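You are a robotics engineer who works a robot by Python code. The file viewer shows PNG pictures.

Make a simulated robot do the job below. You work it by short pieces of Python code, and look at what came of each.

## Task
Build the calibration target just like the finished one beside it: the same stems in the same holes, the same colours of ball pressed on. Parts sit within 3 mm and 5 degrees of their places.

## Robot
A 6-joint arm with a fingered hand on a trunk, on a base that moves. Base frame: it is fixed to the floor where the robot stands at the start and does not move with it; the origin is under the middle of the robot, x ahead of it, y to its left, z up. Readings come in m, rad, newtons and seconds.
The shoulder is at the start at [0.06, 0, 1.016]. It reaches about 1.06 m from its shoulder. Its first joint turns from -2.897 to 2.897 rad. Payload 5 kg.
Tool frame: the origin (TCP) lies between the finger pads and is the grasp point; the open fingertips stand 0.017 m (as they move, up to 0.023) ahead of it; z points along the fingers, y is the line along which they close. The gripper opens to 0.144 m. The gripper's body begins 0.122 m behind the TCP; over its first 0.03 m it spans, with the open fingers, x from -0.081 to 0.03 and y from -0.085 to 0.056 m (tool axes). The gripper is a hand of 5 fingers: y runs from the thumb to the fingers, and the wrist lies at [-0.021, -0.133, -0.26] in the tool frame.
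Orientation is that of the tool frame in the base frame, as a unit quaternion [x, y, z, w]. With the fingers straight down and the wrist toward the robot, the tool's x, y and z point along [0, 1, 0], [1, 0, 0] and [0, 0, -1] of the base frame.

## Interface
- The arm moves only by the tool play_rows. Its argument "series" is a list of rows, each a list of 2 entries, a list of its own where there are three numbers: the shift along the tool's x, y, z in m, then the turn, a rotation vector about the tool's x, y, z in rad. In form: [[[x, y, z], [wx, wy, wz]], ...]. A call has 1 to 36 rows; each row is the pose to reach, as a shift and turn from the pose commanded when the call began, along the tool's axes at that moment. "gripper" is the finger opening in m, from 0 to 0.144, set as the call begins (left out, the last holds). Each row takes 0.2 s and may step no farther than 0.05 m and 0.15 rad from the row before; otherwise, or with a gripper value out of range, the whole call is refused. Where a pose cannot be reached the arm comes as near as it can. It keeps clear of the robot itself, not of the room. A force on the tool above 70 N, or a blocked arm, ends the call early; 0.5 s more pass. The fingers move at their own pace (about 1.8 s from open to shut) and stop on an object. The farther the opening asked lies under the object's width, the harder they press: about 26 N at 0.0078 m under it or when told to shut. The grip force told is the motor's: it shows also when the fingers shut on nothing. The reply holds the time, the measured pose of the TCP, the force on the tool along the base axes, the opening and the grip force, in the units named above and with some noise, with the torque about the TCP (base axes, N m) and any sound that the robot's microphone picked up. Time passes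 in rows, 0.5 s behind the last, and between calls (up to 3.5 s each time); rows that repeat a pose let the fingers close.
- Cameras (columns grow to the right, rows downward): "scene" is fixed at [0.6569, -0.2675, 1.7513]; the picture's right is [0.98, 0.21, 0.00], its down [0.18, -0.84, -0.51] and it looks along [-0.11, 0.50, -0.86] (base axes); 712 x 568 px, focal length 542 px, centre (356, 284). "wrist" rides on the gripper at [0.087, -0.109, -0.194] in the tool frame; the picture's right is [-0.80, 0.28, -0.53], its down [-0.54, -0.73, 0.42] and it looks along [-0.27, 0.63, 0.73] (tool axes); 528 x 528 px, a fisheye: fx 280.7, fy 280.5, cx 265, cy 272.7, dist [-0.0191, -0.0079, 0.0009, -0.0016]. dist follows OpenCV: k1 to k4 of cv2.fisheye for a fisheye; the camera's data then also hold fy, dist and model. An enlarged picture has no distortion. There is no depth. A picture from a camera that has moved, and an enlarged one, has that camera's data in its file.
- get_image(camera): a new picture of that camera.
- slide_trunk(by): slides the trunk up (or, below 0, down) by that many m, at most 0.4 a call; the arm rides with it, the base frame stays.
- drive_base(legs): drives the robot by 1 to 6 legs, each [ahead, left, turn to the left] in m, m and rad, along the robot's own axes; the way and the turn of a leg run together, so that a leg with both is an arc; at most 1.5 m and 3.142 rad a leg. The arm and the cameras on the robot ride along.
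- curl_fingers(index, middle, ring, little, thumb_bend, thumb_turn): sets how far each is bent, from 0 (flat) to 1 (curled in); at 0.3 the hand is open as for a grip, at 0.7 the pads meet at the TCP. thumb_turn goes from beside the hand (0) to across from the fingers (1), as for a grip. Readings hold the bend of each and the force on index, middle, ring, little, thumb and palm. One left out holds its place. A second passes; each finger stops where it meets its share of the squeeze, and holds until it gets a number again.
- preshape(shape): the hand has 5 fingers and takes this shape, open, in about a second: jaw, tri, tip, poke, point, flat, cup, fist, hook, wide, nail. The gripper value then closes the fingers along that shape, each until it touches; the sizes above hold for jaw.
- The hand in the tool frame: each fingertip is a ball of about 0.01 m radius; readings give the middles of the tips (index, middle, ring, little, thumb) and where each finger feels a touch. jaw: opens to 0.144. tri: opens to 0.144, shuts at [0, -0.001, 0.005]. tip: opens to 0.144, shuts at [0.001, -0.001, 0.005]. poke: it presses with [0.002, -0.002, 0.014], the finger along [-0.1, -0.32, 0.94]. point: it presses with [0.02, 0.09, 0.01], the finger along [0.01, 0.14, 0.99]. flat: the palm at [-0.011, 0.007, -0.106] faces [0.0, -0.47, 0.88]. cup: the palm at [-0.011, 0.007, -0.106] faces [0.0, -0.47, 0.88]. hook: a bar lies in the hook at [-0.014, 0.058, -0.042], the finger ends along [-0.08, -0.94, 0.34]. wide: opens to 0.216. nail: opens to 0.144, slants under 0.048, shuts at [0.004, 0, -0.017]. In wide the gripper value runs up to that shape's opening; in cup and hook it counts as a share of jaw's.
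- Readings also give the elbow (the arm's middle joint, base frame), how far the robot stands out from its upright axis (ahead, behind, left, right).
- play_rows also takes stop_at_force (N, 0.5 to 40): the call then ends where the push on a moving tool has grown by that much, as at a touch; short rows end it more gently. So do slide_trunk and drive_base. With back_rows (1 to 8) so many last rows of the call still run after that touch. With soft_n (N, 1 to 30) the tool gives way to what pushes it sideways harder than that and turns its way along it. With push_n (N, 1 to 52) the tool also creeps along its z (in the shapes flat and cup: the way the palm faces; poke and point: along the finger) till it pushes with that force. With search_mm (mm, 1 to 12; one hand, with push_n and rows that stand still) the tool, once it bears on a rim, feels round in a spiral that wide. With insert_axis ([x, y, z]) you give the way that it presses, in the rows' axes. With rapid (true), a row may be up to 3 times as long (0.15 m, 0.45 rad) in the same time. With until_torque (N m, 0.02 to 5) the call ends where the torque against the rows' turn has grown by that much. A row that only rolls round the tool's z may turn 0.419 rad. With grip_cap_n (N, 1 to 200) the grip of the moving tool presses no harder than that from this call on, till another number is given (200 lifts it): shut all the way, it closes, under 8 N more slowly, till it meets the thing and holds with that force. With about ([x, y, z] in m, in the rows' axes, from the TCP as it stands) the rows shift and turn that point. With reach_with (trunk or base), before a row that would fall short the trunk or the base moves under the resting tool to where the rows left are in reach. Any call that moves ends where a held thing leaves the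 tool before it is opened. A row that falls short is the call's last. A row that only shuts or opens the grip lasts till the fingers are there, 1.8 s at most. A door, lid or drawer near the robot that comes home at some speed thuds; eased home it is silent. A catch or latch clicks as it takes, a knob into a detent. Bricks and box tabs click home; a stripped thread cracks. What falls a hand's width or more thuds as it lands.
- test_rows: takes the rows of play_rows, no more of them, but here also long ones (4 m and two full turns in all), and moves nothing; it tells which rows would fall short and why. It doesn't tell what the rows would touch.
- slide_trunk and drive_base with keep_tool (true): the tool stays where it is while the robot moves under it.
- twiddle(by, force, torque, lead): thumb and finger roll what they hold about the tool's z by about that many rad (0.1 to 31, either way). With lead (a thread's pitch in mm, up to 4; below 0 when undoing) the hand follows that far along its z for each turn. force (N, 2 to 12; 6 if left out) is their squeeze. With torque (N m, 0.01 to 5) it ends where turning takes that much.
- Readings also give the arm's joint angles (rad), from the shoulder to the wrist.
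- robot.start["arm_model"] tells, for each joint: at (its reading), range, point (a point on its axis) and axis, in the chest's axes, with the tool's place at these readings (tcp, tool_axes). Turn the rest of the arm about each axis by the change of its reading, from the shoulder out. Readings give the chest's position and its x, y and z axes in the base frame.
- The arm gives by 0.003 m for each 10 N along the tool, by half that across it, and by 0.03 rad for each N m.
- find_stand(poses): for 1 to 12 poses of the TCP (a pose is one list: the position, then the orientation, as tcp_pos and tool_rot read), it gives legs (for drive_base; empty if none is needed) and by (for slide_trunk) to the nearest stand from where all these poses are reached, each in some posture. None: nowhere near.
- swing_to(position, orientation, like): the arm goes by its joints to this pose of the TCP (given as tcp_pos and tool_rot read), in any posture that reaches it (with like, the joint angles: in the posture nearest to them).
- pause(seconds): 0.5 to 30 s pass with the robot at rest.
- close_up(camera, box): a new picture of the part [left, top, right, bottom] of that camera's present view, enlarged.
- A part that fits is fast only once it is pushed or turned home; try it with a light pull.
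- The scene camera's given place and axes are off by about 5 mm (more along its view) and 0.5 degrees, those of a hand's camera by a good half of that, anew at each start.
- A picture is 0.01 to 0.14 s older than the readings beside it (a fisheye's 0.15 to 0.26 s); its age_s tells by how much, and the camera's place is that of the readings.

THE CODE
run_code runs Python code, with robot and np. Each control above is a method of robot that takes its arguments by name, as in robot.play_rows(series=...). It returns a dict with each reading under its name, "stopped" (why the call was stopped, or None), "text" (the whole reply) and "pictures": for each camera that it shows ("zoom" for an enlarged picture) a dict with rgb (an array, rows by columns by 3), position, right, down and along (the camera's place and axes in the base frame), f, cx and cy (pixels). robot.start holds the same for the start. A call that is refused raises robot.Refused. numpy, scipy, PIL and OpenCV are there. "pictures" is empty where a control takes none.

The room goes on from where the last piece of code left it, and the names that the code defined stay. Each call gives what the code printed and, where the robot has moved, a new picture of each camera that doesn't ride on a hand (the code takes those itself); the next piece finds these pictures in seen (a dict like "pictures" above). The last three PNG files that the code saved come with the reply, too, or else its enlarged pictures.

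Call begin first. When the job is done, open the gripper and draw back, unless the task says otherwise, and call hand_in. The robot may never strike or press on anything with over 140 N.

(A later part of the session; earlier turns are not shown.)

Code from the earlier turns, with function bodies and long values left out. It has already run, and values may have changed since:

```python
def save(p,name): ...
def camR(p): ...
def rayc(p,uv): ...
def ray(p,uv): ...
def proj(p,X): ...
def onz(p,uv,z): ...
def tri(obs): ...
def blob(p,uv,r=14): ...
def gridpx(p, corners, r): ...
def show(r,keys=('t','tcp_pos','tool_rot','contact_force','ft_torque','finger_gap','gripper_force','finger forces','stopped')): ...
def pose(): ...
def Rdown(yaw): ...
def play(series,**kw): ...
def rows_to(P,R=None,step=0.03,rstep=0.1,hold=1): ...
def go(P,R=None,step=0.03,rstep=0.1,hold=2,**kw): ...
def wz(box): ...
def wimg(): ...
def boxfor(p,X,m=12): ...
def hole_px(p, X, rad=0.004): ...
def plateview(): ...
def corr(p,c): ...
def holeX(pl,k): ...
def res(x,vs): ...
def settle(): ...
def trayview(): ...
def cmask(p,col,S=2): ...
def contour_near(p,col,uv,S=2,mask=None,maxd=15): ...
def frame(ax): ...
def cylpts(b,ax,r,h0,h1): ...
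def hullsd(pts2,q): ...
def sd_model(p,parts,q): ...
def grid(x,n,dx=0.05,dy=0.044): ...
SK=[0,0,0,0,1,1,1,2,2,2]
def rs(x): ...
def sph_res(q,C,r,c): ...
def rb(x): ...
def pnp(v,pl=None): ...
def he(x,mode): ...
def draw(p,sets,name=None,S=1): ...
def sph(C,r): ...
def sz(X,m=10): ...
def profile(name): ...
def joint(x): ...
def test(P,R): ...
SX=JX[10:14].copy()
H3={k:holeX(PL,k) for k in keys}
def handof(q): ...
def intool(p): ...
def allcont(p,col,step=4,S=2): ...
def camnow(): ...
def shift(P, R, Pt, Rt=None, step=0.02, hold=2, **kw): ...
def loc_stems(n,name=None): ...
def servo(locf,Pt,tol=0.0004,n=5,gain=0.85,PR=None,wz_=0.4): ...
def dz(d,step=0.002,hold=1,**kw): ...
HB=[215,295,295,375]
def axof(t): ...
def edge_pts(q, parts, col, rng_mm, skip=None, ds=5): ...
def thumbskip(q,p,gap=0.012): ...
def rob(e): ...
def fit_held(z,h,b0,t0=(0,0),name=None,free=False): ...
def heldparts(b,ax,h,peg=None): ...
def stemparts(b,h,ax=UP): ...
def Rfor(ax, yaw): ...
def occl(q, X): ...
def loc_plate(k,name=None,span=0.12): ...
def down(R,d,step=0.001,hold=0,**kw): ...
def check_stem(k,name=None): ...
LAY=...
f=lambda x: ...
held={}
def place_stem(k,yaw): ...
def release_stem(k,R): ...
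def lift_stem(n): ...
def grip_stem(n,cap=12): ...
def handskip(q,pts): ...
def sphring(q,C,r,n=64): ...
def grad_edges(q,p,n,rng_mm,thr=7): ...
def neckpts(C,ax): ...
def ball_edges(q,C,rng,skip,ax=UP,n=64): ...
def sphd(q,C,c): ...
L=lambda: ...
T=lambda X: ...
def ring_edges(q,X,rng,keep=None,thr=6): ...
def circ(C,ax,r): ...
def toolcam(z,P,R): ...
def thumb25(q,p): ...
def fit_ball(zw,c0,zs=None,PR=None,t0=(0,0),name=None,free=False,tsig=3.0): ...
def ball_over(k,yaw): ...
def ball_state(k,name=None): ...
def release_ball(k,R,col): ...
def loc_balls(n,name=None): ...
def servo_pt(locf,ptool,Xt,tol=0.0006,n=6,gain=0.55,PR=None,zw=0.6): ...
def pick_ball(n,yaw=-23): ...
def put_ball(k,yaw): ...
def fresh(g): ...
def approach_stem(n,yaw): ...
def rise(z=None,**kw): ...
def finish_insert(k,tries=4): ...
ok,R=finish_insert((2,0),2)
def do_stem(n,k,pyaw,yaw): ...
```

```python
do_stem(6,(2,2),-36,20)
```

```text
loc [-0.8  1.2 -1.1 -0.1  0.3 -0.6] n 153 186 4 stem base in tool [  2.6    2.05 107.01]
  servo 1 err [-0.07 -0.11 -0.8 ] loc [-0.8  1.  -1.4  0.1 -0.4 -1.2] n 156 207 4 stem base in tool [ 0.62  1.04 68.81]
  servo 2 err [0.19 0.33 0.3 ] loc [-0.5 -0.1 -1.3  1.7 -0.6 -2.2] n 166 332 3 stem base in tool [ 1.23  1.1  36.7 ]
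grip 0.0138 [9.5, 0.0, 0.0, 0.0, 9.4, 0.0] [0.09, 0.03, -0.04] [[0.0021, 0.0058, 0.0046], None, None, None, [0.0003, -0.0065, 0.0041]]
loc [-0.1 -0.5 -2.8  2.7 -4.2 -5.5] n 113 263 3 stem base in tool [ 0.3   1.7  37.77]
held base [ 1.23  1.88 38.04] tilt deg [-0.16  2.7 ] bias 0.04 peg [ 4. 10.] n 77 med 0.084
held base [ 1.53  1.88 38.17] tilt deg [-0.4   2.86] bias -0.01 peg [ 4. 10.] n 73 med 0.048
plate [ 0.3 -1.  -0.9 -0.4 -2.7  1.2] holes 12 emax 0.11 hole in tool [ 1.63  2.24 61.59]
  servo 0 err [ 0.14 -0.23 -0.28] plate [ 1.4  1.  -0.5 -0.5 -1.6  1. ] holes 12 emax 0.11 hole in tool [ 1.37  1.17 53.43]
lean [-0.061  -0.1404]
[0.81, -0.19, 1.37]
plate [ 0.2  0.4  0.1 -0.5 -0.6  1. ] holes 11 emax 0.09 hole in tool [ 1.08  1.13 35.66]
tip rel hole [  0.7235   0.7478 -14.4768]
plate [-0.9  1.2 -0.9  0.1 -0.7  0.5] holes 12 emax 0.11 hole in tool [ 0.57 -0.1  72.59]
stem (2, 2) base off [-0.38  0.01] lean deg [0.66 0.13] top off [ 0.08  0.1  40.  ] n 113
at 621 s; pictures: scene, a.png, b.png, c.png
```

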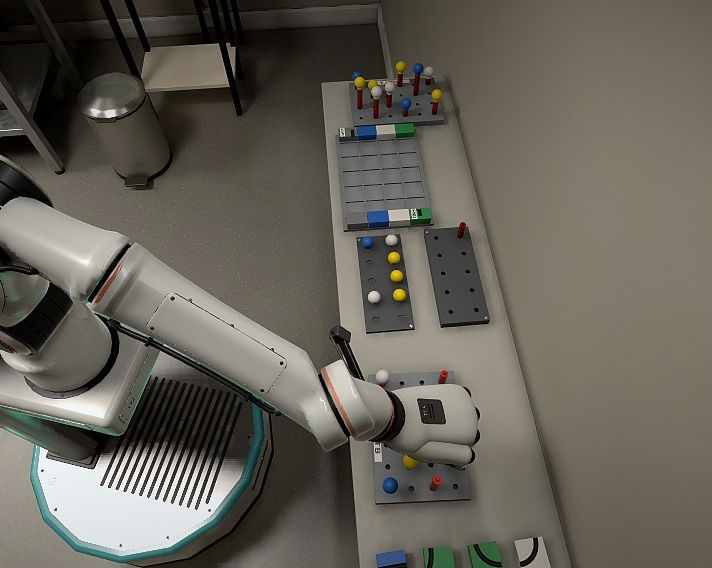

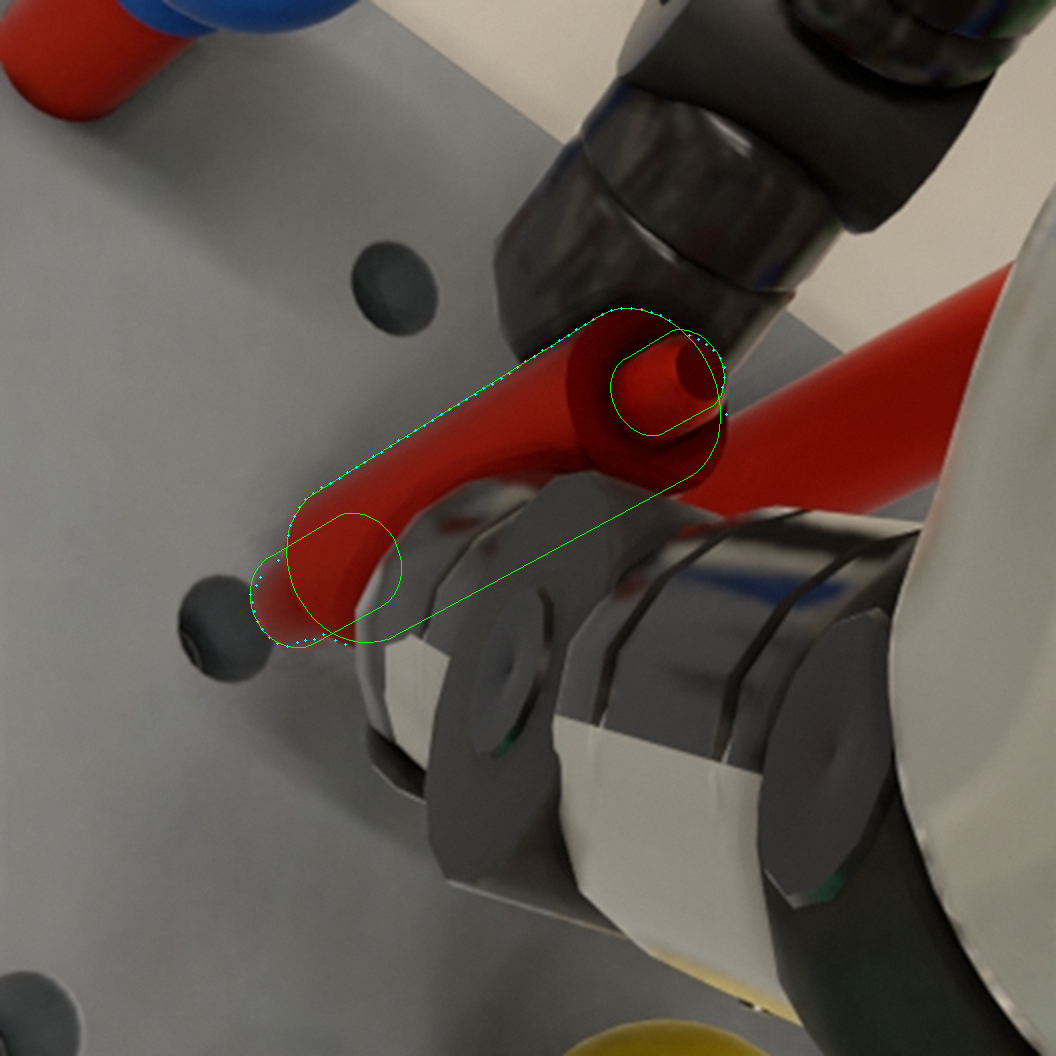

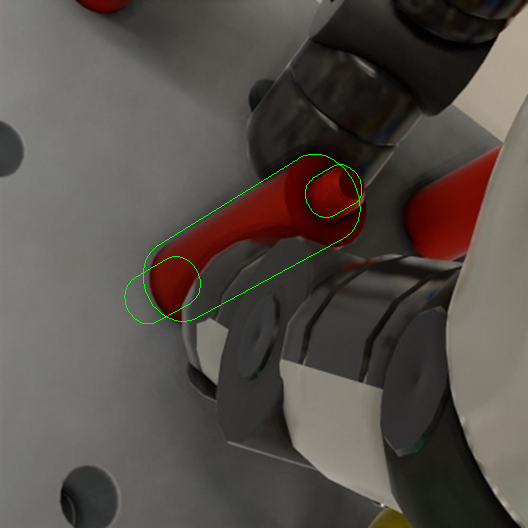

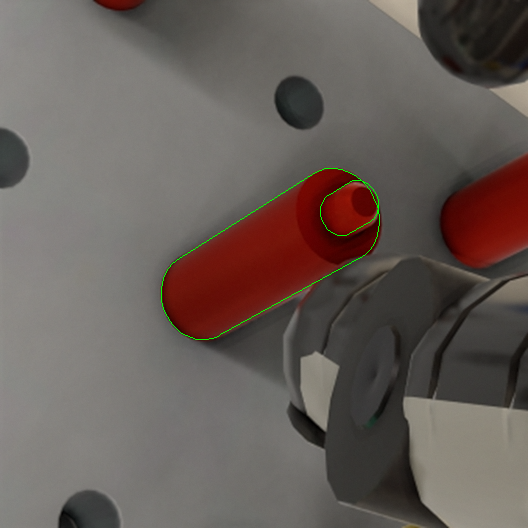

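```python
n=5;k=(0,3)
P,R=approach_stem(n,-38); sb_pre=R.T@(grid(SX,n)-P)
grip_stem(n); print(held['sb']*1000,sb_pre*1000)
held['sb']=sb_pre
assert np.degrees(np.hypot(*held['ax'][:2]))<7
ok,R=place_stem(k,18)
if not ok: ok,R=finish_insert(k,2)
if ok: release_stem(k,R)
```

```text
loc [-0.9  1.1 -1.5 -0.1 -0.5 -0.8] n 109 138 2 stem base in tool [  2.74   0.24 104.94]
  servo 0 err [-0.88 -0.61 -0.29] loc [-0.9  0.8 -1.   0.5 -0.8 -1.2] n 92 128 3 stem base in tool [-0.41  0.68 68.29]
  servo 0 err [-0.07 -0.04 -0.71] loc [-0.2  0.2 -0.3  1.1 -2.2 -2.6] n 72 249 2 stem base in tool [ 0.63  1.2  37.71]
grip 0.0102 [10.8, 0.0, 0.0, 0.0, 10.8, 0.0] [-0.02, -0.15, -0.05] [[0.0016, 0.0059, 0.0054], None, None, None, [-0.0003, -0.0064, 0.0041]]
loc [-0.5  0.6 -0.3 -1.5  2.9  3.4] n 45 158 2 stem base in tool [ 1.68  1.69 37.72]
held base [ 0.74  1.57 37.38] tilt deg [0.31 0.75] bias 0.03 peg [ 4. 10.] n 73 med 0.087
[ 1.6805  1.6937 37.7185] [ 0.6279  1.1988 37.7053]
held base [ 0.85  0.83 37.96] tilt deg [0.05 3.04] bias 0.05 peg [ 4. 10.] n 73 med 0.048
plate [ 0.4  1.5 -0.2 -1.5 -0.1  0.8] holes 6 emax 0.09 hole in tool [ 0.65  0.66 60.99]
  servo 6 err [ 0.47 -0.12 -0.09] plate [-0.2  0.9  0.1 -0.5  0.1  1.2] holes 5 emax 0.02 hole in tool [ 0.58  0.43 53.04]
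lean [-0.0541 -0.0123]
STOPPED: stopped in row 19: the force on the tool changed by as much as was asked; the commanded pose now lies on the row's line, as far along as the tool got
[0.19, -0.47, 0.65]
plate [-1.3  1.4 -0.7  0.1 -2.4  0.5] holes 5 emax 0.03 hole in tool [ 0.39  0.84 37.75]
tip rel hole [ -0.1242   0.4277 -12.2142]
plate [ 0.5  0.2 -1.1 -0.6 -0.5 -0.1] holes 6 emax 0.03 hole in tool [ 1.14 -1.45 75.23]
stem (0, 3) base off [-0.43  0.18] lean deg [0.5  0.05] top off [-0.08  0.22 40.  ] n 103
at 666 s; pictures: scene, a.png, b.png, c.png
```

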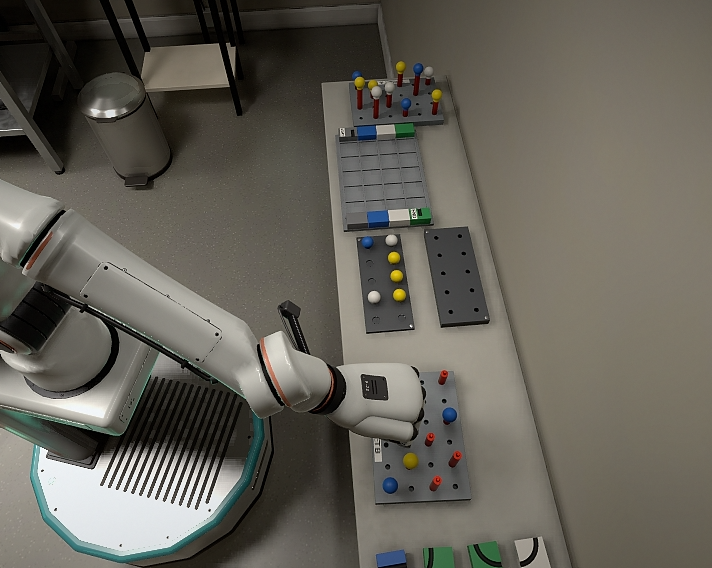

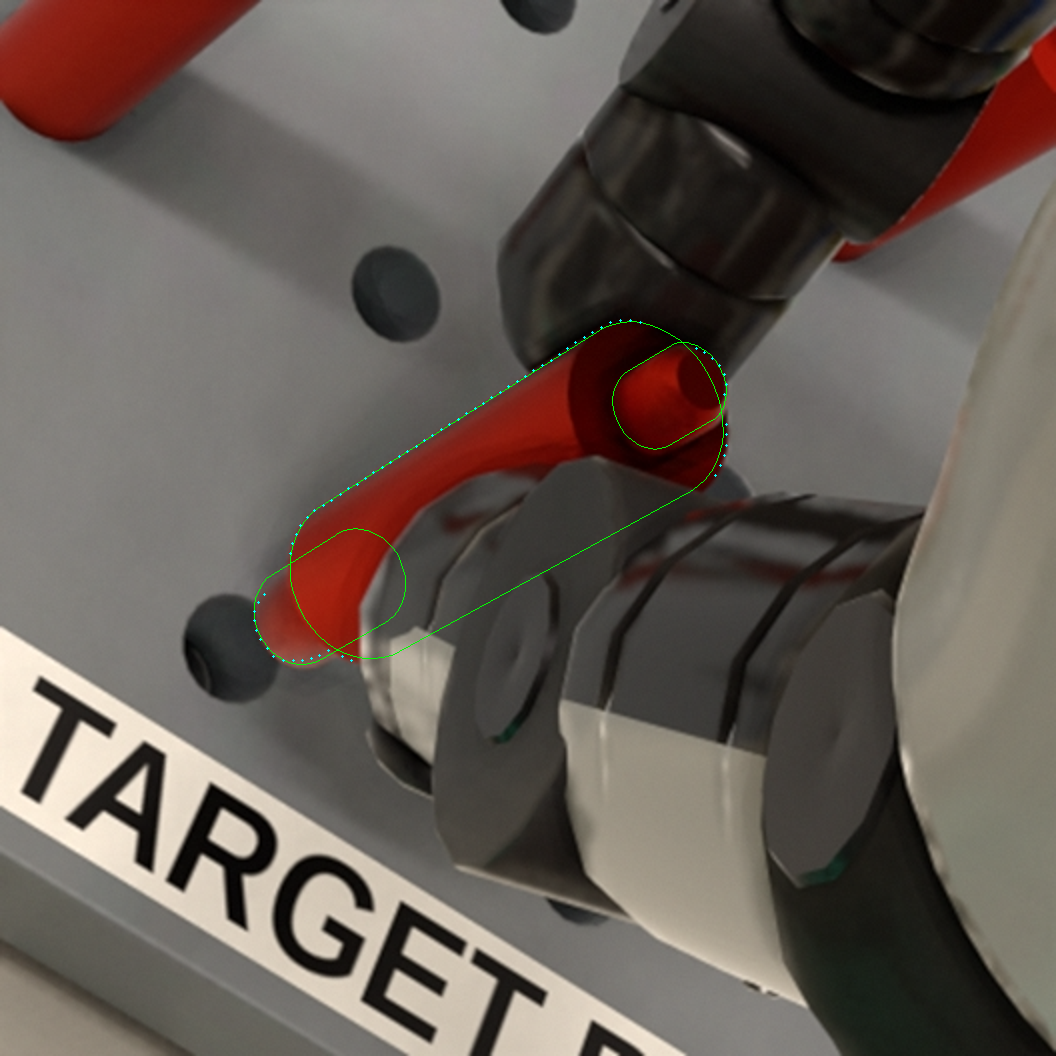

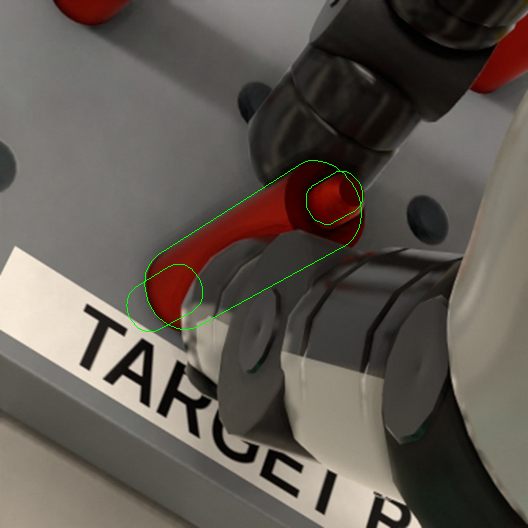

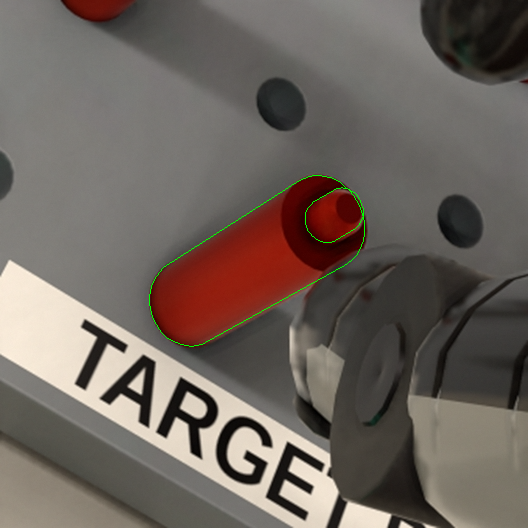

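```python
def do_ball(n,k,yaw,pyaw=-23):
    fresh(0.038); pick_ball(n,pyaw); assert np.degrees(np.hypot(*held['ax'][:2]))<6
    return put_ball(k,yaw)
print(do_ball(3,(2,2),20))
```

```text
balls [-1.   0.5  0.5  0.1 -0.6 -0.5] off [-0.11 -0.02] {0: (19, 0.14), 3: (39, 0.02), 6: (64, 0.03), 7: (55, 0.03), 8: (52, 0.05)} ball in tool [-0.42 -0.17 54.35]
  servo 0 err [ 0.06  0.75 -0.6 ] balls [ 0.5  0.4  0.   0.1  0.1 -0.4] off [-0.04 -0.01] {0: (11, 0.1), 3: (40, 0.03), 6: (64, 0.04), 7: (54, 0.01), 8: (52, 0.02)} ball in tool [ 1.31  0.86 34.9 ]
  servo 4 err [-0.39 -0.15 -0.35] balls [ 0.7 -0.4 -1.   0.4  0.2 -0.3] off [-0.12  0.16] {3: (51, 0.03), 6: (58, 0.07), 7: (53, 0.04), 8: (51, 0.06)} ball in tool [0.21 0.9  6.65]
grip 0.018 [11.9, 0.1, 0.0, 0.1, 11.9, 0.0] [-0.12, 0.0, 0.13] [[-0.0001, 0.011, 0.0042], None, None, None, [0.0011, -0.0128, 0.0049]]
balls [ 0.8  0.3 -0.8  0.1  0.3 -0.3] off [-0.53  0.27] {3: (42, 0.04), 6: (58, 0.05), 7: (53, 0.03), 8: (51, 0.05)} ball in tool [0.67 0.81 6.25]
ball [0.6  0.78 6.24] tilt [-0.46 -0.51] neck [16.   7.   4.1] sceneoff [0. 0. 0.] n 49 9 med 0.03
ball [0.75 0.66 6.36] tilt [-0.36 -0.24] neck [16.   7.   4.1] sceneoff [0. 0. 0.] n 51 9 med 0.02
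plate [-0.5  0.7 -0.8 -0.7 -2.6  0.1] holes 12 emax 0.09 hole in tool [ 1.23  2.61 82.58]
  servo 2 err [ 0.08 -0.32 -0.05] plate [ 1.   0.8 -0.3 -0.8 -1.8  0.4] holes 12 emax 0.09 hole in tool [ 0.84  1.03 71.81]
lean [0.1367 0.0711]
STOPPED: stopped in row 13: the force on the tool changed by as much as was asked; the commanded pose now lies on the row's line, as far along as the tool got
snap True ['heard: snap']
[-0.12, -0.24, 1.47]
plate [ 0.9  0.7 -1.1 -0.1 -2.1 -1. ] holes 12 emax 0.1 hole in tool [ 0.78  1.71 62.36]
neck rel top [-0.7737  0.1019  0.0077]
press [-0.3, -1.3, 9.1] False
[0.18, 0.4, 2.85]
plate [ 1.   0.7 -1.1  0.1 -2.3 -0.8] holes 12 emax 0.09 hole in tool [ 0.72  1.49 61.97]
ball [0.55 0.9  6.15] tilt [-0.76 -0.13] neck [16.   7.   4.1] sceneoff [0. 0. 0.] n 51 9 med 0.02
neck rel stem top (by hand) [-0.61  0.2  -0.39]  ball rel seat (by ray) [ 0.01  0.03 -0.62]
plate [-0.5  0.4 -0.7  0.3 -2.1  0.6] holes 12 emax 0.09 hole in tool [  0.61   1.88 100.42]
BALL (2, 2) w off mm [-0.04 -0.05] 41
True
at 708 s; pictures: scene, a.png, b.png, c.png
```

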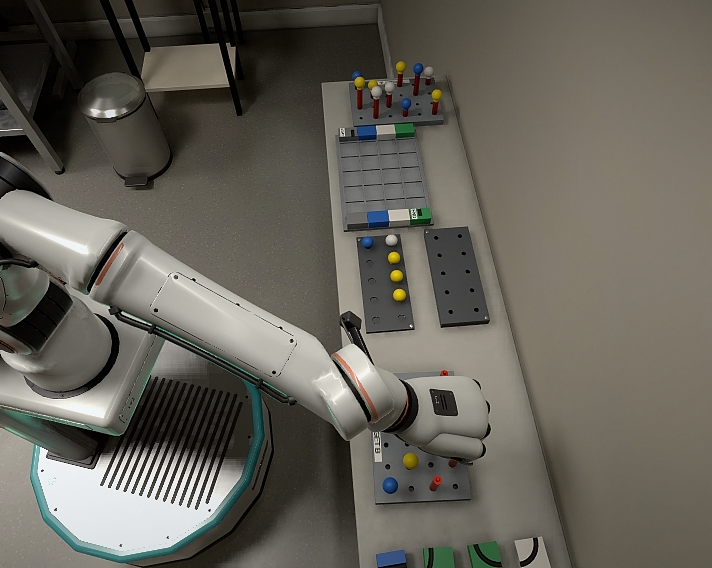

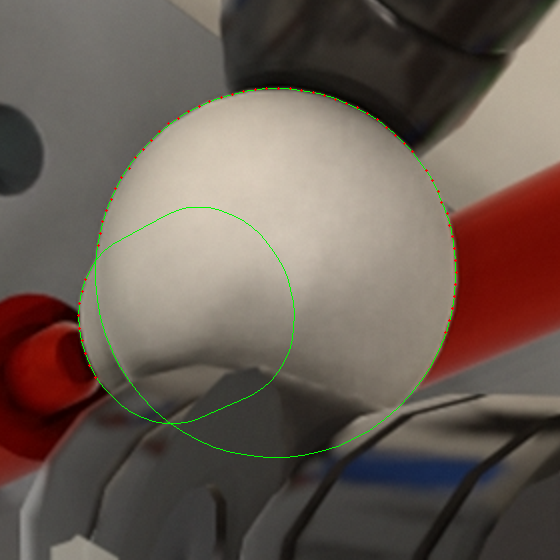

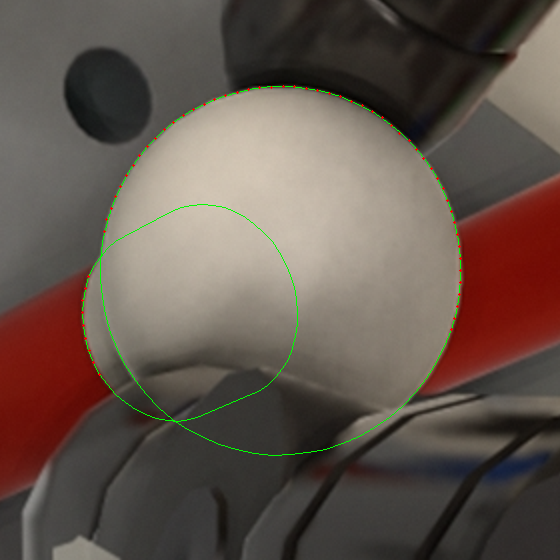

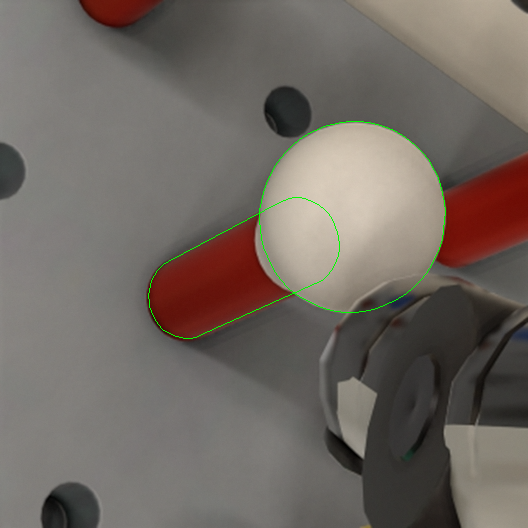

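```python
print(do_ball(8,(3,5),30))
```

```text
balls [ 0.5  2.4 -1.2 -1.   0.  -0.4] off [-0.01  0.04] {6: (64, 0.03), 7: (64, 0.03), 8: (44, 0.03)} ball in tool [ 1.92  0.41 56.99]
  servo 0 err [ 0.52 -0.65  1.16] balls [ 0.2  1.1 -0.9 -0.4 -0.1 -0.3] off [-0.12  0.  ] {6: (64, 0.05), 7: (60, 0.04), 8: (40, 0.03)} ball in tool [ 0.12  1.9  33.15]
  servo 1 err [ 0.25 -0.11 -0.6 ] balls [-1.1  0.2 -0.1 -0.1 -0.4  0.1] off [ 0.01 -0.1 ] {6: (64, 0.03), 7: (56, 0.02), 8: (51, 0.03)} ball in tool [0.5  1.47 6.9 ]
grip 0.0209 [10.3, 0.1, 0.0, 0.0, 10.1, 0.0] [-0.05, 0.02, 0.15] [[0.0014, 0.0128, 0.0054], None, None, None, [0.0008, -0.0117, 0.0056]]
balls [-1.1  0.1 -0.1 -0.1 -0.4  0.1] off [0.45 0.03] {6: (64, 0.02), 7: (56, 0.03), 8: (43, 0.04)} ball in tool [0.83 1.82 7.01]
ball [1.05 1.74 7.15] tilt [-0.69 -2.1 ] neck [16.   7.   4.1] sceneoff [0. 0. 0.] n 52 9 med 0.05
ball [1.12 1.56 7.28] tilt [-0.77 -2.26] neck [16.   7.   4.1] sceneoff [0. 0. 0.] n 52 9 med 0.08
plate [-0.4  1.1  0.3 -0.4 -0.7 -0.7] holes 7 emax 0.03 hole in tool [ 1.01  5.33 83.77]
  servo 5 err [-0.48 -0.05 -0.89] plate [-1.3  1.3 -0.6 -1.7  2.1 -0.3] holes 7 emax 0.05 hole in tool [ 1.96  3.49 73.53]
lean [-0.0771 -0.3763]
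STOPPED: stopped in row 13: the force on the tool changed by as much as was asked; the commanded pose now lies on the row's line, as far along as the tool got
snap True ['heard: snap']
[-0.2, -0.25, 1.46]
plate [-1.2  1.1 -1.3 -1.6 -0.2  0.2] holes 7 emax 0.04 hole in tool [ 1.24  3.03 63.04]
neck rel top [ 0.2711  0.6588 -0.2206]
press [-0.1, 0.2, 7.7] False
[-0.03, -0.22, 2.49]
plate [-1.1 -0.1  0.  -1.7 -0.6 -1.5] holes 7 emax 0.05 hole in tool [ 1.71  2.73 62.61]
ball [1.12 1.97 7.06] tilt [-0.79 -1.35] neck [16.   7.   4.1] sceneoff [0. 0. 0.] n 52 10 med 0.05
neck rel stem top (by hand) [ 0.7   0.36 -0.66]  ball rel seat (by ray) [0.11 0.62 0.92]
plate [ 0.2  0.6 -0.8 -0.6 -0.1 -0.2] holes 7 emax 0.02 hole in tool [  2.33   5.01 101.  ]
BALL (3, 5) y off mm [0.23 0.26] 44
True
at 749 s; pictures: scene, a.png, b.png, c.png
```

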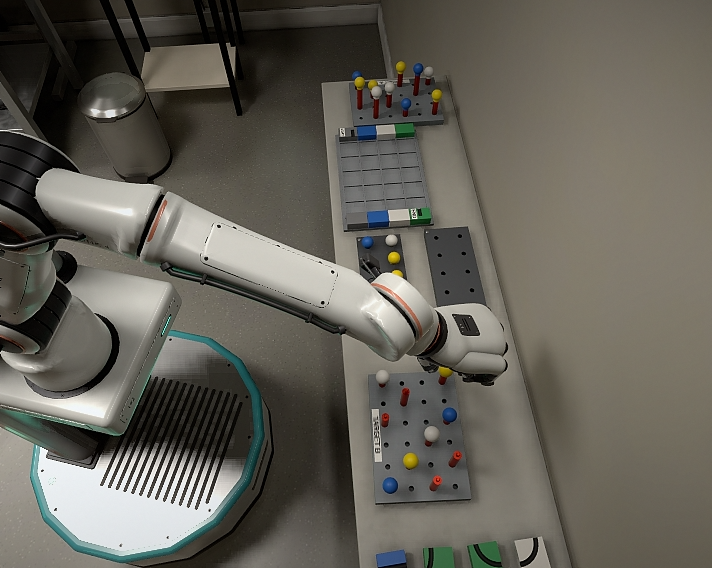

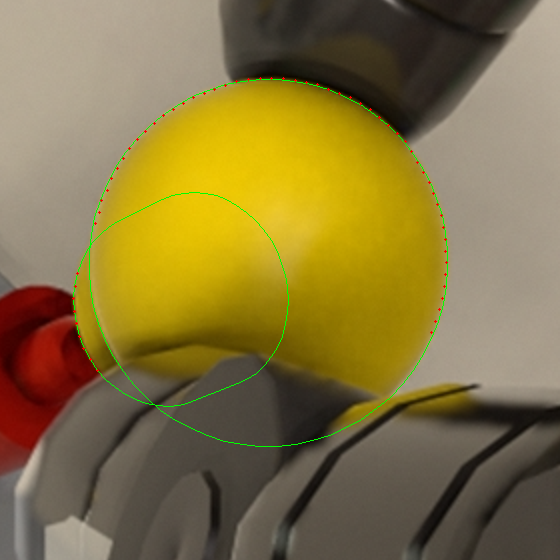

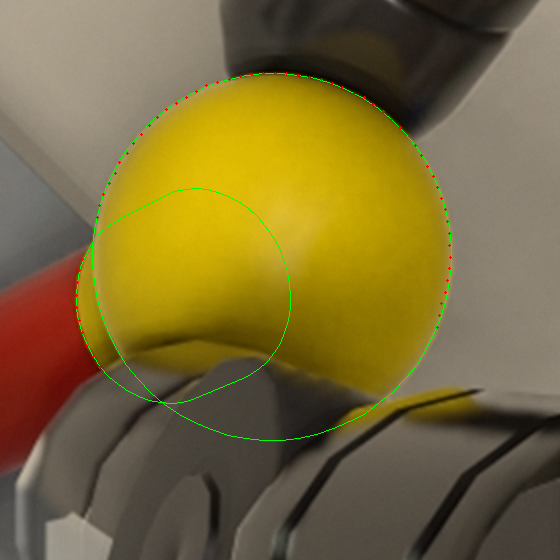

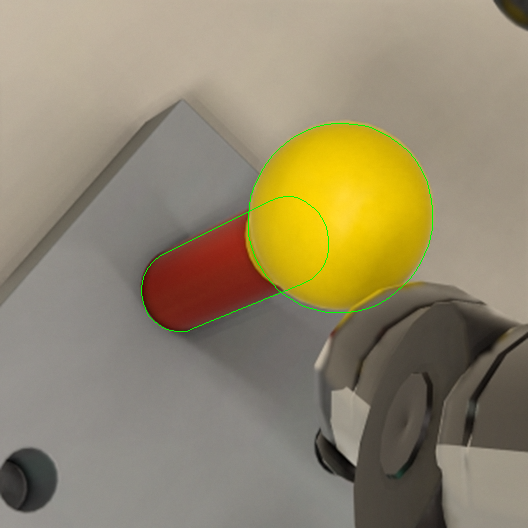

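```python
print(do_ball(7,(0,3),18))
```

```text
balls [ 0.6  2.2 -0.6 -0.7 -0.  -0.7] off [-0.03 -0.01] {0: (62, 0.06), 5: (64, 0.03), 6: (64, 0.03), 7: (44, 0.02)} ball in tool [ 2.37 -0.05 54.9 ]
  servo 0 err [ 0.11  0.82 -1.47] balls [-0.   0.9 -0.4 -0.2 -0.2 -0.3] off [-0.04  0.02] {0: (63, 0.04), 5: (64, 0.05), 6: (61, 0.04), 7: (40, 0.03)} ball in tool [ 1.39  1.02 35.76]
  servo 4 err [-0.11  0.01 -0.1 ] balls [ 0.   1.  -1.3 -0.5 -0.1 -0.1] off [-0.03  0.06] {0: (64, 0.04), 5: (64, 0.05), 6: (56, 0.03), 7: (51, 0.05)} ball in tool [0.47 1.1  6.4 ]
grip 0.0188 [11.6, 0.1, 0.1, 0.1, 11.6, 0.0] [0.05, -0.06, 0.14] [[0.0001, 0.0111, 0.0046], None, None, None, [0.0015, -0.0129, 0.0053]]
balls [-0.   0.9 -1.4 -0.4 -0.1 -0.1] off [-0.41  0.2 ] {0: (64, 0.03), 5: (64, 0.04), 6: (56, 0.03), 7: (44, 0.07)} ball in tool [0.45 0.69 6.44]
ball [0.35 0.6  6.46] tilt [-0.08 -1.25] neck [16.   7.   4.1] sceneoff [0. 0. 0.] n 52 7 med 0.03
ball [0.42 0.51 6.53] tilt [-0.2  -1.08] neck [16.   7.   4.1] sceneoff [0. 0. 0.] n 52 7 med 0.03
plate [ 0.2  0.8 -2.  -1.3 -1.  -1.5] holes 5 emax 0.02 hole in tool [ 1.62  3.04 82.9 ]
  servo 1 err [-0.25  0.18  0.32] plate [ 0.9  1.  -0.7  0.2  0.7  0.5] holes 5 emax 0.02 hole in tool [ 0.78  1.65 71.6 ]
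lean [ 0.1423 -0.094 ]
STOPPED: stopped in row 13: the force on the tool changed by as much as was asked; the commanded pose now lies on the row's line, as far along as the tool got
snap True ['heard: snap']
[-0.25, -0.06, 1.16]
plate [ 0.5  0.1  1.6 -0.3  0.7  1.5] holes 5 emax 0.06 hole in tool [ 0.38  1.18 62.06]
neck rel top [ 0.296   0.238  -0.4683]
press [0.5, 0.3, 9.0] False
[0.68, 0.12, 3.13]
plate [ 0.1  0.6  0.8 -0.5  0.8  1.4] holes 5 emax 0.06 hole in tool [ 0.37  2.18 61.79]
ball [0.26 0.75 6.34] tilt [-0.35 -1.45] neck [16.   7.   4.1] sceneoff [0. 0. 0.] n 51 7 med 0.03
neck rel stem top (by hand) [-0.68 -0.05 -0.73]  ball rel seat (by ray) [-0.11 -0.29 -1.  ]
plate [-0.5  1.3  0.2 -0.9 -0.9  1.4] holes 7 emax 0.04 hole in tool [ -0.35   2.1  101.17]
BALL (0, 3) y off mm [ 0.2  -0.02] 39
True
at 789 s; pictures: scene, a.png, b.png, c.png
```

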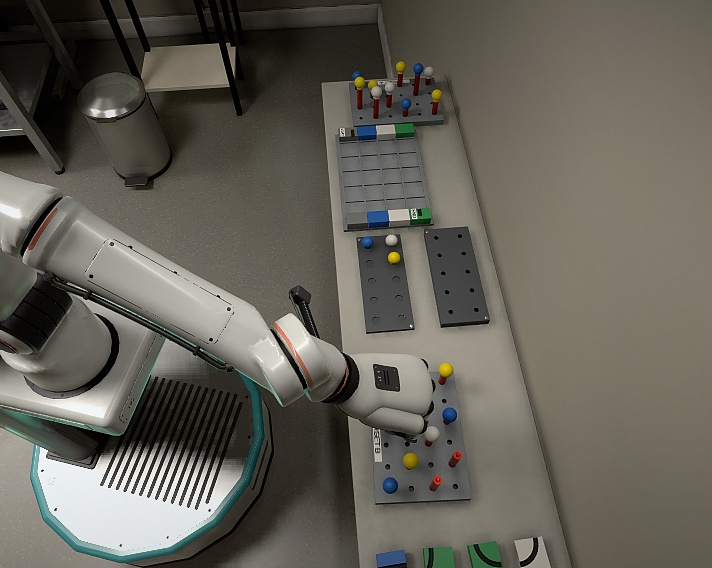

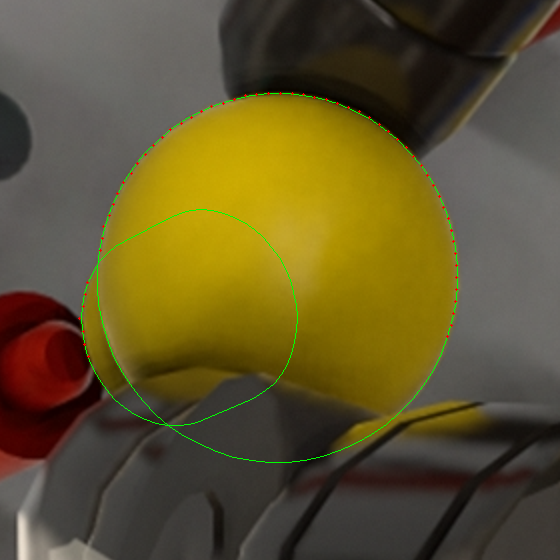

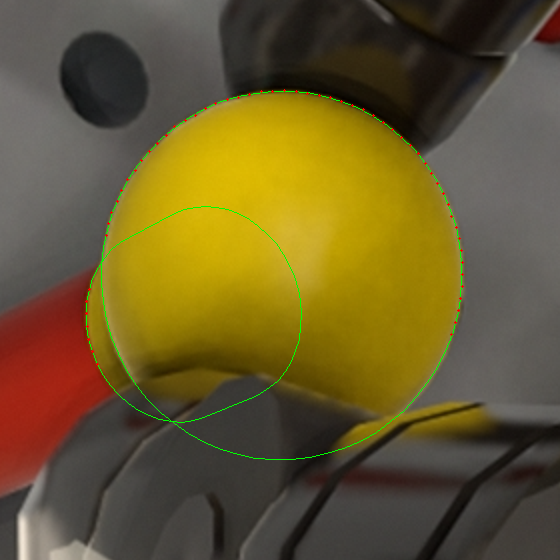

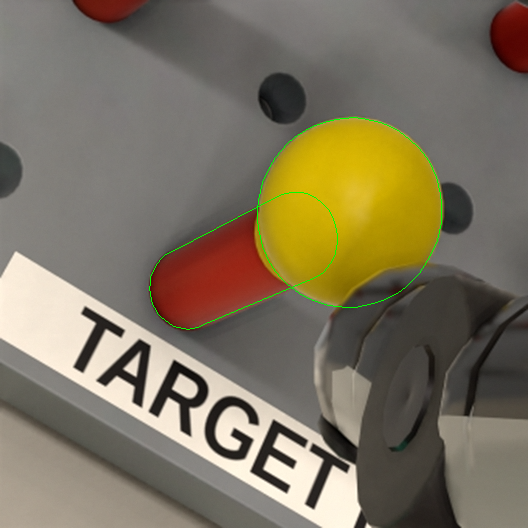

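```python
print(do_ball(6,(2,0),18))
```

```text
balls [ 0.6  1.1  0.4 -0.3  0.2 -0.5] off [ 0.08 -0.08] {0: (64, 0.04), 5: (64, 0.05), 6: (45, 0.02)} ball in tool [ 2.64  0.52 55.46]
  servo 0 err [ 0.97 -0.18  0.59] balls [-0.3  0.9 -0.5 -0.4 -0.2 -0.1] off [0.01 0.04] {0: (61, 0.03), 5: (60, 0.02), 6: (41, 0.03)} ball in tool [ 0.59  2.13 33.71]
  servo 0 err [-0.32  0.23 -0.56] balls [-0.5  0.9 -0.4 -0.3 -0.2 -0.1] off [-0.04 -0.02] {0: (57, 0.02), 5: (56, 0.02), 6: (51, 0.03)} ball in tool [0.58 0.82 6.86]
grip 0.0196 [10.6, 0.0, 0.0, 0.0, 10.3, 0.0] [-0.11, -0.12, 0.43] [[0.0003, 0.0114, 0.0048], None, None, None, [0.0011, -0.0147, 0.0052]]
balls [-0.4  0.8 -0.6 -0.3 -0.2 -0.1] off [-0.92  0.24] {0: (57, 0.02), 5: (56, 0.04), 6: (41, 0.04)} ball in tool [ 0.31 -0.11  7.34]
ball [ 0.41 -0.08  7.37] tilt [-0.17 -2.76] neck [16.   7.   4.1] sceneoff [0. 0. 0.] n 50 7 med 0.03
ball [ 0.61 -0.05  7.44] tilt [-0.35 -3.16] neck [16.   7.   4.1] sceneoff [0. 0. 0.] n 50 8 med 0.05
plate [-0.4  0.2 -0.3 -1.9 -0.9  1.4] holes 8 emax 0.05 hole in tool [  0.36   7.24 105.14]
  servo 4 err [-0.17 -0.45 -0.44] plate [ 0.2  0.3 -0.5 -1.5  0.5  0.6] holes 8 emax 0.05 hole in tool [ 0.85  4.16 93.17]
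lean [-0.1896  0.0206]
STOPPED: stopped in row 13: the force on the tool changed by as much as was asked; the commanded pose now lies on the row's line, as far along as the tool got
snap True ['heard: snap']
[0.1, -0.39, 0.46]
plate [ 0.3  0.6 -0.6 -2.  -0.5 -0.7] holes 8 emax 0.06 hole in tool [ 0.98  3.97 83.01]
neck rel top [-0.1614  0.1585 -0.32  ]
press [0.4, -0.8, 8.7] False
[-0.24, 0.17, 2.78]
plate [-0.6 -0.4 -0.6 -0.7 -1.3 -1.3] holes 8 emax 0.06 hole in tool [ 0.51  3.1  82.77]
ball [0.42 0.42 7.12] tilt [-0.46 -1.79] neck [16.   7.   4.1] sceneoff [0. 0. 0.] n 50 7 med 0.03
neck rel stem top (by hand) [ 0.56  0.87 -0.61]  ball rel seat (by ray) [0.48 1.08 0.6 ]
plate [ 0.2  0.1  0.8 -0.7  0.2 -1.3] holes 8 emax 0.05 hole in tool [  0.37   5.6  122.22]
BALL (2, 0) y off mm [-0.17  0.19] 41
True
at 830 s; pictures: scene, a.png, b.png, c.png
```

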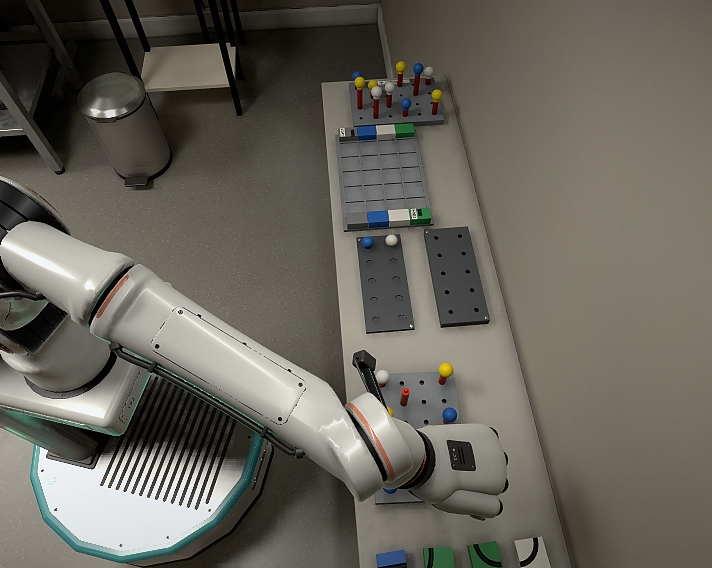

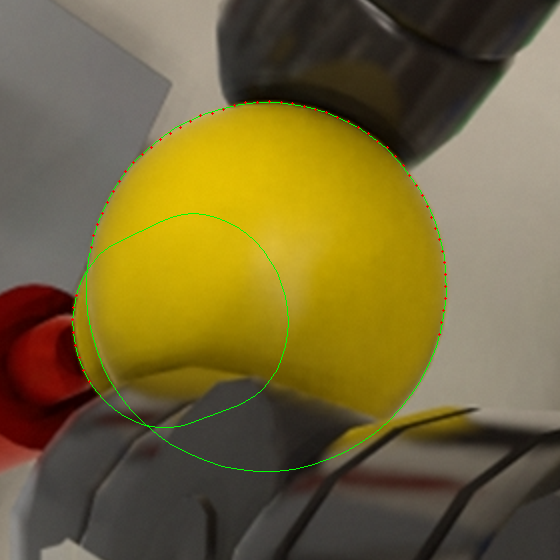

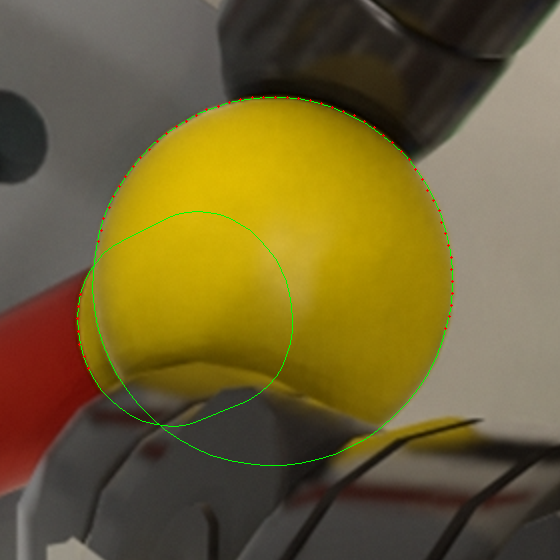

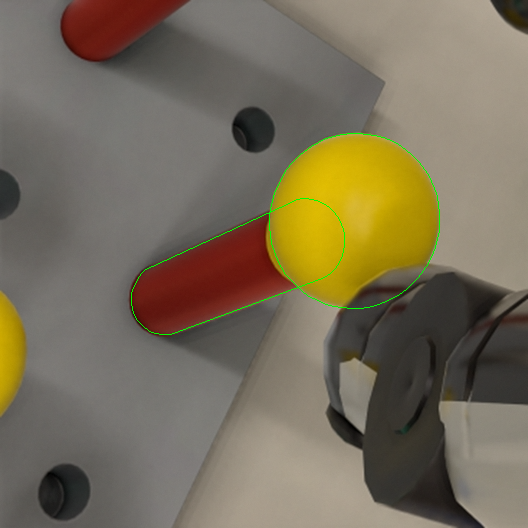

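```python
print(do_ball(5,(3,1),14))
```

```text
balls [-0.2  1.9 -0.9 -0.9 -0.1 -0. ] off [ 0.16 -0.07] {0: (33, 0.03), 5: (47, 0.02)} ball in tool [ 2.56  1.92 57.52]
  servo 1 err [ 0.61 -0.9  -0.07] balls [-0.3  1.4 -0.9 -0.7 -0.1  0. ] off [-0.14 -0.08] {0: (22, 0.04), 5: (40, 0.04)} ball in tool [-0.13  2.06 34.37]
  servo 2 err [-0.35 -0.15 -0.36] balls [-0.5  0.7 -0.5 -0.3 -0.2  0.1] off [-0.13 -0.06] {0: (16, 0.03), 5: (51, 0.04)} ball in tool [0.23 0.94 6.66]
grip 0.0165 [12.4, 0.0, 0.1, 0.1, 11.9, 0.0] [0.33, 0.1, 0.17] [[-0.0007, 0.0108, 0.0063], None, None, None, [0.0006, -0.0143, 0.0063]]
balls [-0.4  0.4 -0.8 -0.3 -0.1  0.1] off [-1.07 -0.  ] {0: (17, 0.16), 5: (41, 0.03)} ball in tool [-0.18 -0.13  7.01]
ball [-0.33 -0.2   6.98] tilt [ 0.15 -1.12] neck [16.   7.   4.1] sceneoff [0. 0. 0.] n 50 6 med 0.03
ball [-0.18 -0.23  7.06] tilt [ 0.74 -0.85] neck [16.   7.   4.1] sceneoff [0. 0. 0.] n 49 5 med 0.03
plate [-0.3  0.2 -0.1  0.2 -1.5  0.5] holes 11 emax 0.07 hole in tool [  0.04   3.04 105.32]
  servo 0 err [ 0.01  0.15 -1.01] plate [-1.5  0.2 -0.4 -0.9 -0.8  0.6] holes 11 emax 0.07 hole in tool [-1.05  1.58 93.45]
lean [0.3543 0.1774]
snap True ['heard: snap']
[0.25, -0.04, 2.74]
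plate [-0.5 -0.1 -0.4 -0.8 -0.3 -1.4] holes 10 emax 0.07 hole in tool [-0.93  1.47 82.72]
neck rel top [-0.3296 -0.1875 -0.3215]
press [-0.2, -0.2, 8.2] False
[-0.11, 0.25, 2.62]
plate [-0.5 -0.1 -0.3 -0.8 -0.3 -1.3] holes 11 emax 0.08 hole in tool [-1.06  1.77 82.61]
ball [-0.25  0.05  6.89] tilt [ 0.36 -1.31] neck [16.   7.   4.1] sceneoff [0. 0. 0.] n 51 6 med 0.06
neck rel stem top (by hand) [-0.66 -0.14 -0.42]  ball rel seat (by ray) [-0.09 -0.19 -0.65]
plate [ 0.2  0.8  0.5 -0.3 -1.  -0.2] holes 11 emax 0.06 hole in tool [ -1.32   3.34 121.17]
BALL (3, 1) w off mm [-0.04 -0.03] 38
True
at 871 s; pictures: scene, a.png, b.png, c.png
```

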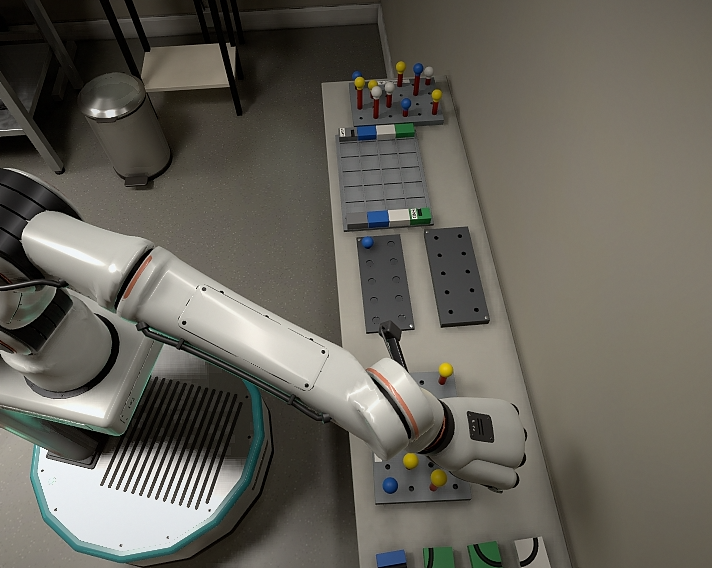

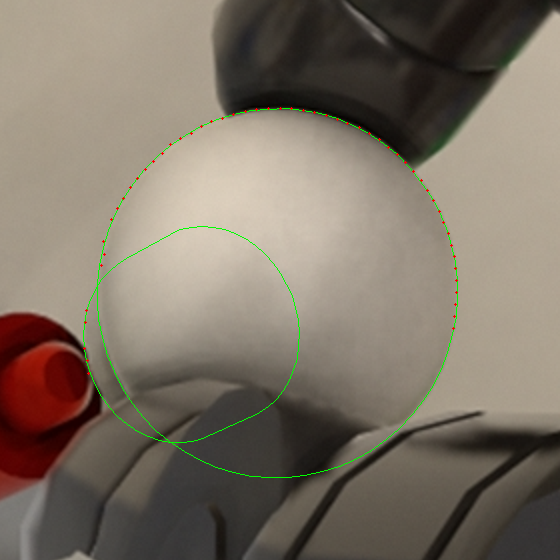

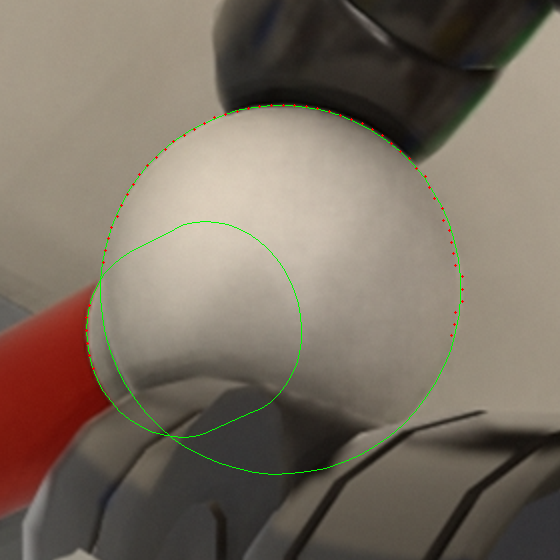

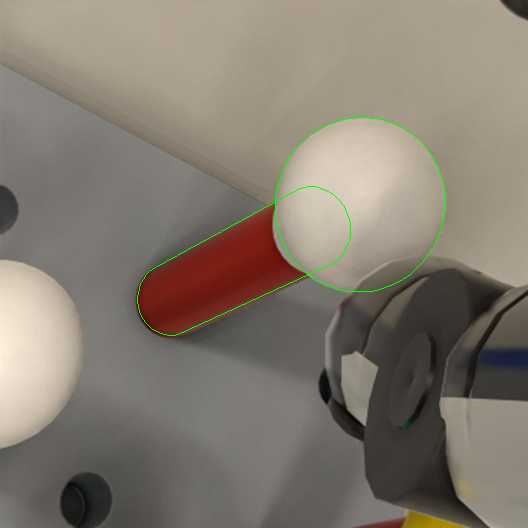

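```python
_boxfor=boxfor
def boxfor(p,X,m=12):
    return _boxfor(p,X,44 if len(X)==1 else m)
BPRI=np.array([-0.3,0.7,-0.6,-0.2,-0.1,-0.1])/1000
print(do_ball(0,(1,4),20))
```

```text
balls [ 0.1  0.8 -0.6 -0.2  0.1 -0.2] off [0.05 0.22] {0: (42, 0.02)} ball in tool [-0.08  2.05 56.17]
  servo 0 err [0.08 0.43 0.35] balls [-0.   0.1 -0.6  0.   0.  -0.1] off [-0.3   0.06] {0: (40, 0.05)} ball in tool [ 0.76  1.14 33.95]
  servo 2 err [-0.04  0.33 -0.12] balls [-0.4  0.7 -0.8 -0.2 -0.1 -0.1] off [ 0.03 -0.1 ] {0: (52, 0.03)} ball in tool [0.79 1.03 6.43]
grip 0.0205 [10.7, 0.0, 0.1, 0.0, 10.0, 0.0] [0.29, -0.3, 0.37] [[-0.0005, 0.01, 0.0053], None, None, None, [0.0008, -0.0143, 0.0047]]
balls [-0.1 -0.  -0.4  0.1 -0.  -0.1] off [-0.41  0.03] {0: (42, 0.04)} ball in tool [ 0.66 -0.33  6.86]
ball [ 0.73 -0.12  6.78] tilt [ 0.08 -2.65] neck [16.   7.   4.1] sceneoff [0. 0. 0.] n 42 7 med 0.08
ball [ 0.98 -0.22  6.94] tilt [ 0.45 -3.15] neck [16.   7.   4.1] sceneoff [0. 0. 0.] n 51 7 med 0.09
plate [-1.1  1.2 -0.9 -0.8 -1.  -2.2] holes 7 emax 0.04 hole in tool [  1.85   7.11 104.01]
  servo 1 err [0.34 0.24 0.06] plate [ 0.   2.3 -1.6  5.5 -1.5 -8.1] holes 6 emax 0.07 hole in tool [ 0.54  4.47 92.15]
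lean [-0.3354 -0.0119]
STOPPED: stopped in row 13: the force on the tool changed by as much as was asked; the commanded pose now lies on the row's line, as far along as the tool got
snap True ['heard: snap']
[-0.38, -0.34, 1.15]
plate [-0.3  0.9 -1.1  0.9  0.9 -2.1] holes 6 emax 0.1 hole in tool [-0.01  2.88 82.36]
neck rel top [ 0.4976  0.6465 -0.5133]
press [-0.2, -0.9, 9.5] False
[-0.25, 0.05, 3.0]
plate [-0.9  0.6 -0.1  2.6  0.6 -1.2] holes 6 emax 0.1 hole in tool [-0.84  3.11 82.05]
ball [0.4  0.45 6.36] tilt [ 0.6  -2.61] neck [16.   7.   4.1] sceneoff [0. 0. 0.] n 51 7 med 0.11
neck rel stem top (by hand) [-0.07  1.36 -0.8 ]  ball rel seat (by ray) [0.43 1.12 0.15]
plate [-0.5 -0.2 -1.7  0.5  1.6 -0.4] holes 7 emax 0.06 hole in tool [ -0.07   5.7  120.71]
BALL (1, 4) b off mm [ 0.29 -0.35] 43
True
at 911 s; pictures: scene, a.png, b.png, c.png
```

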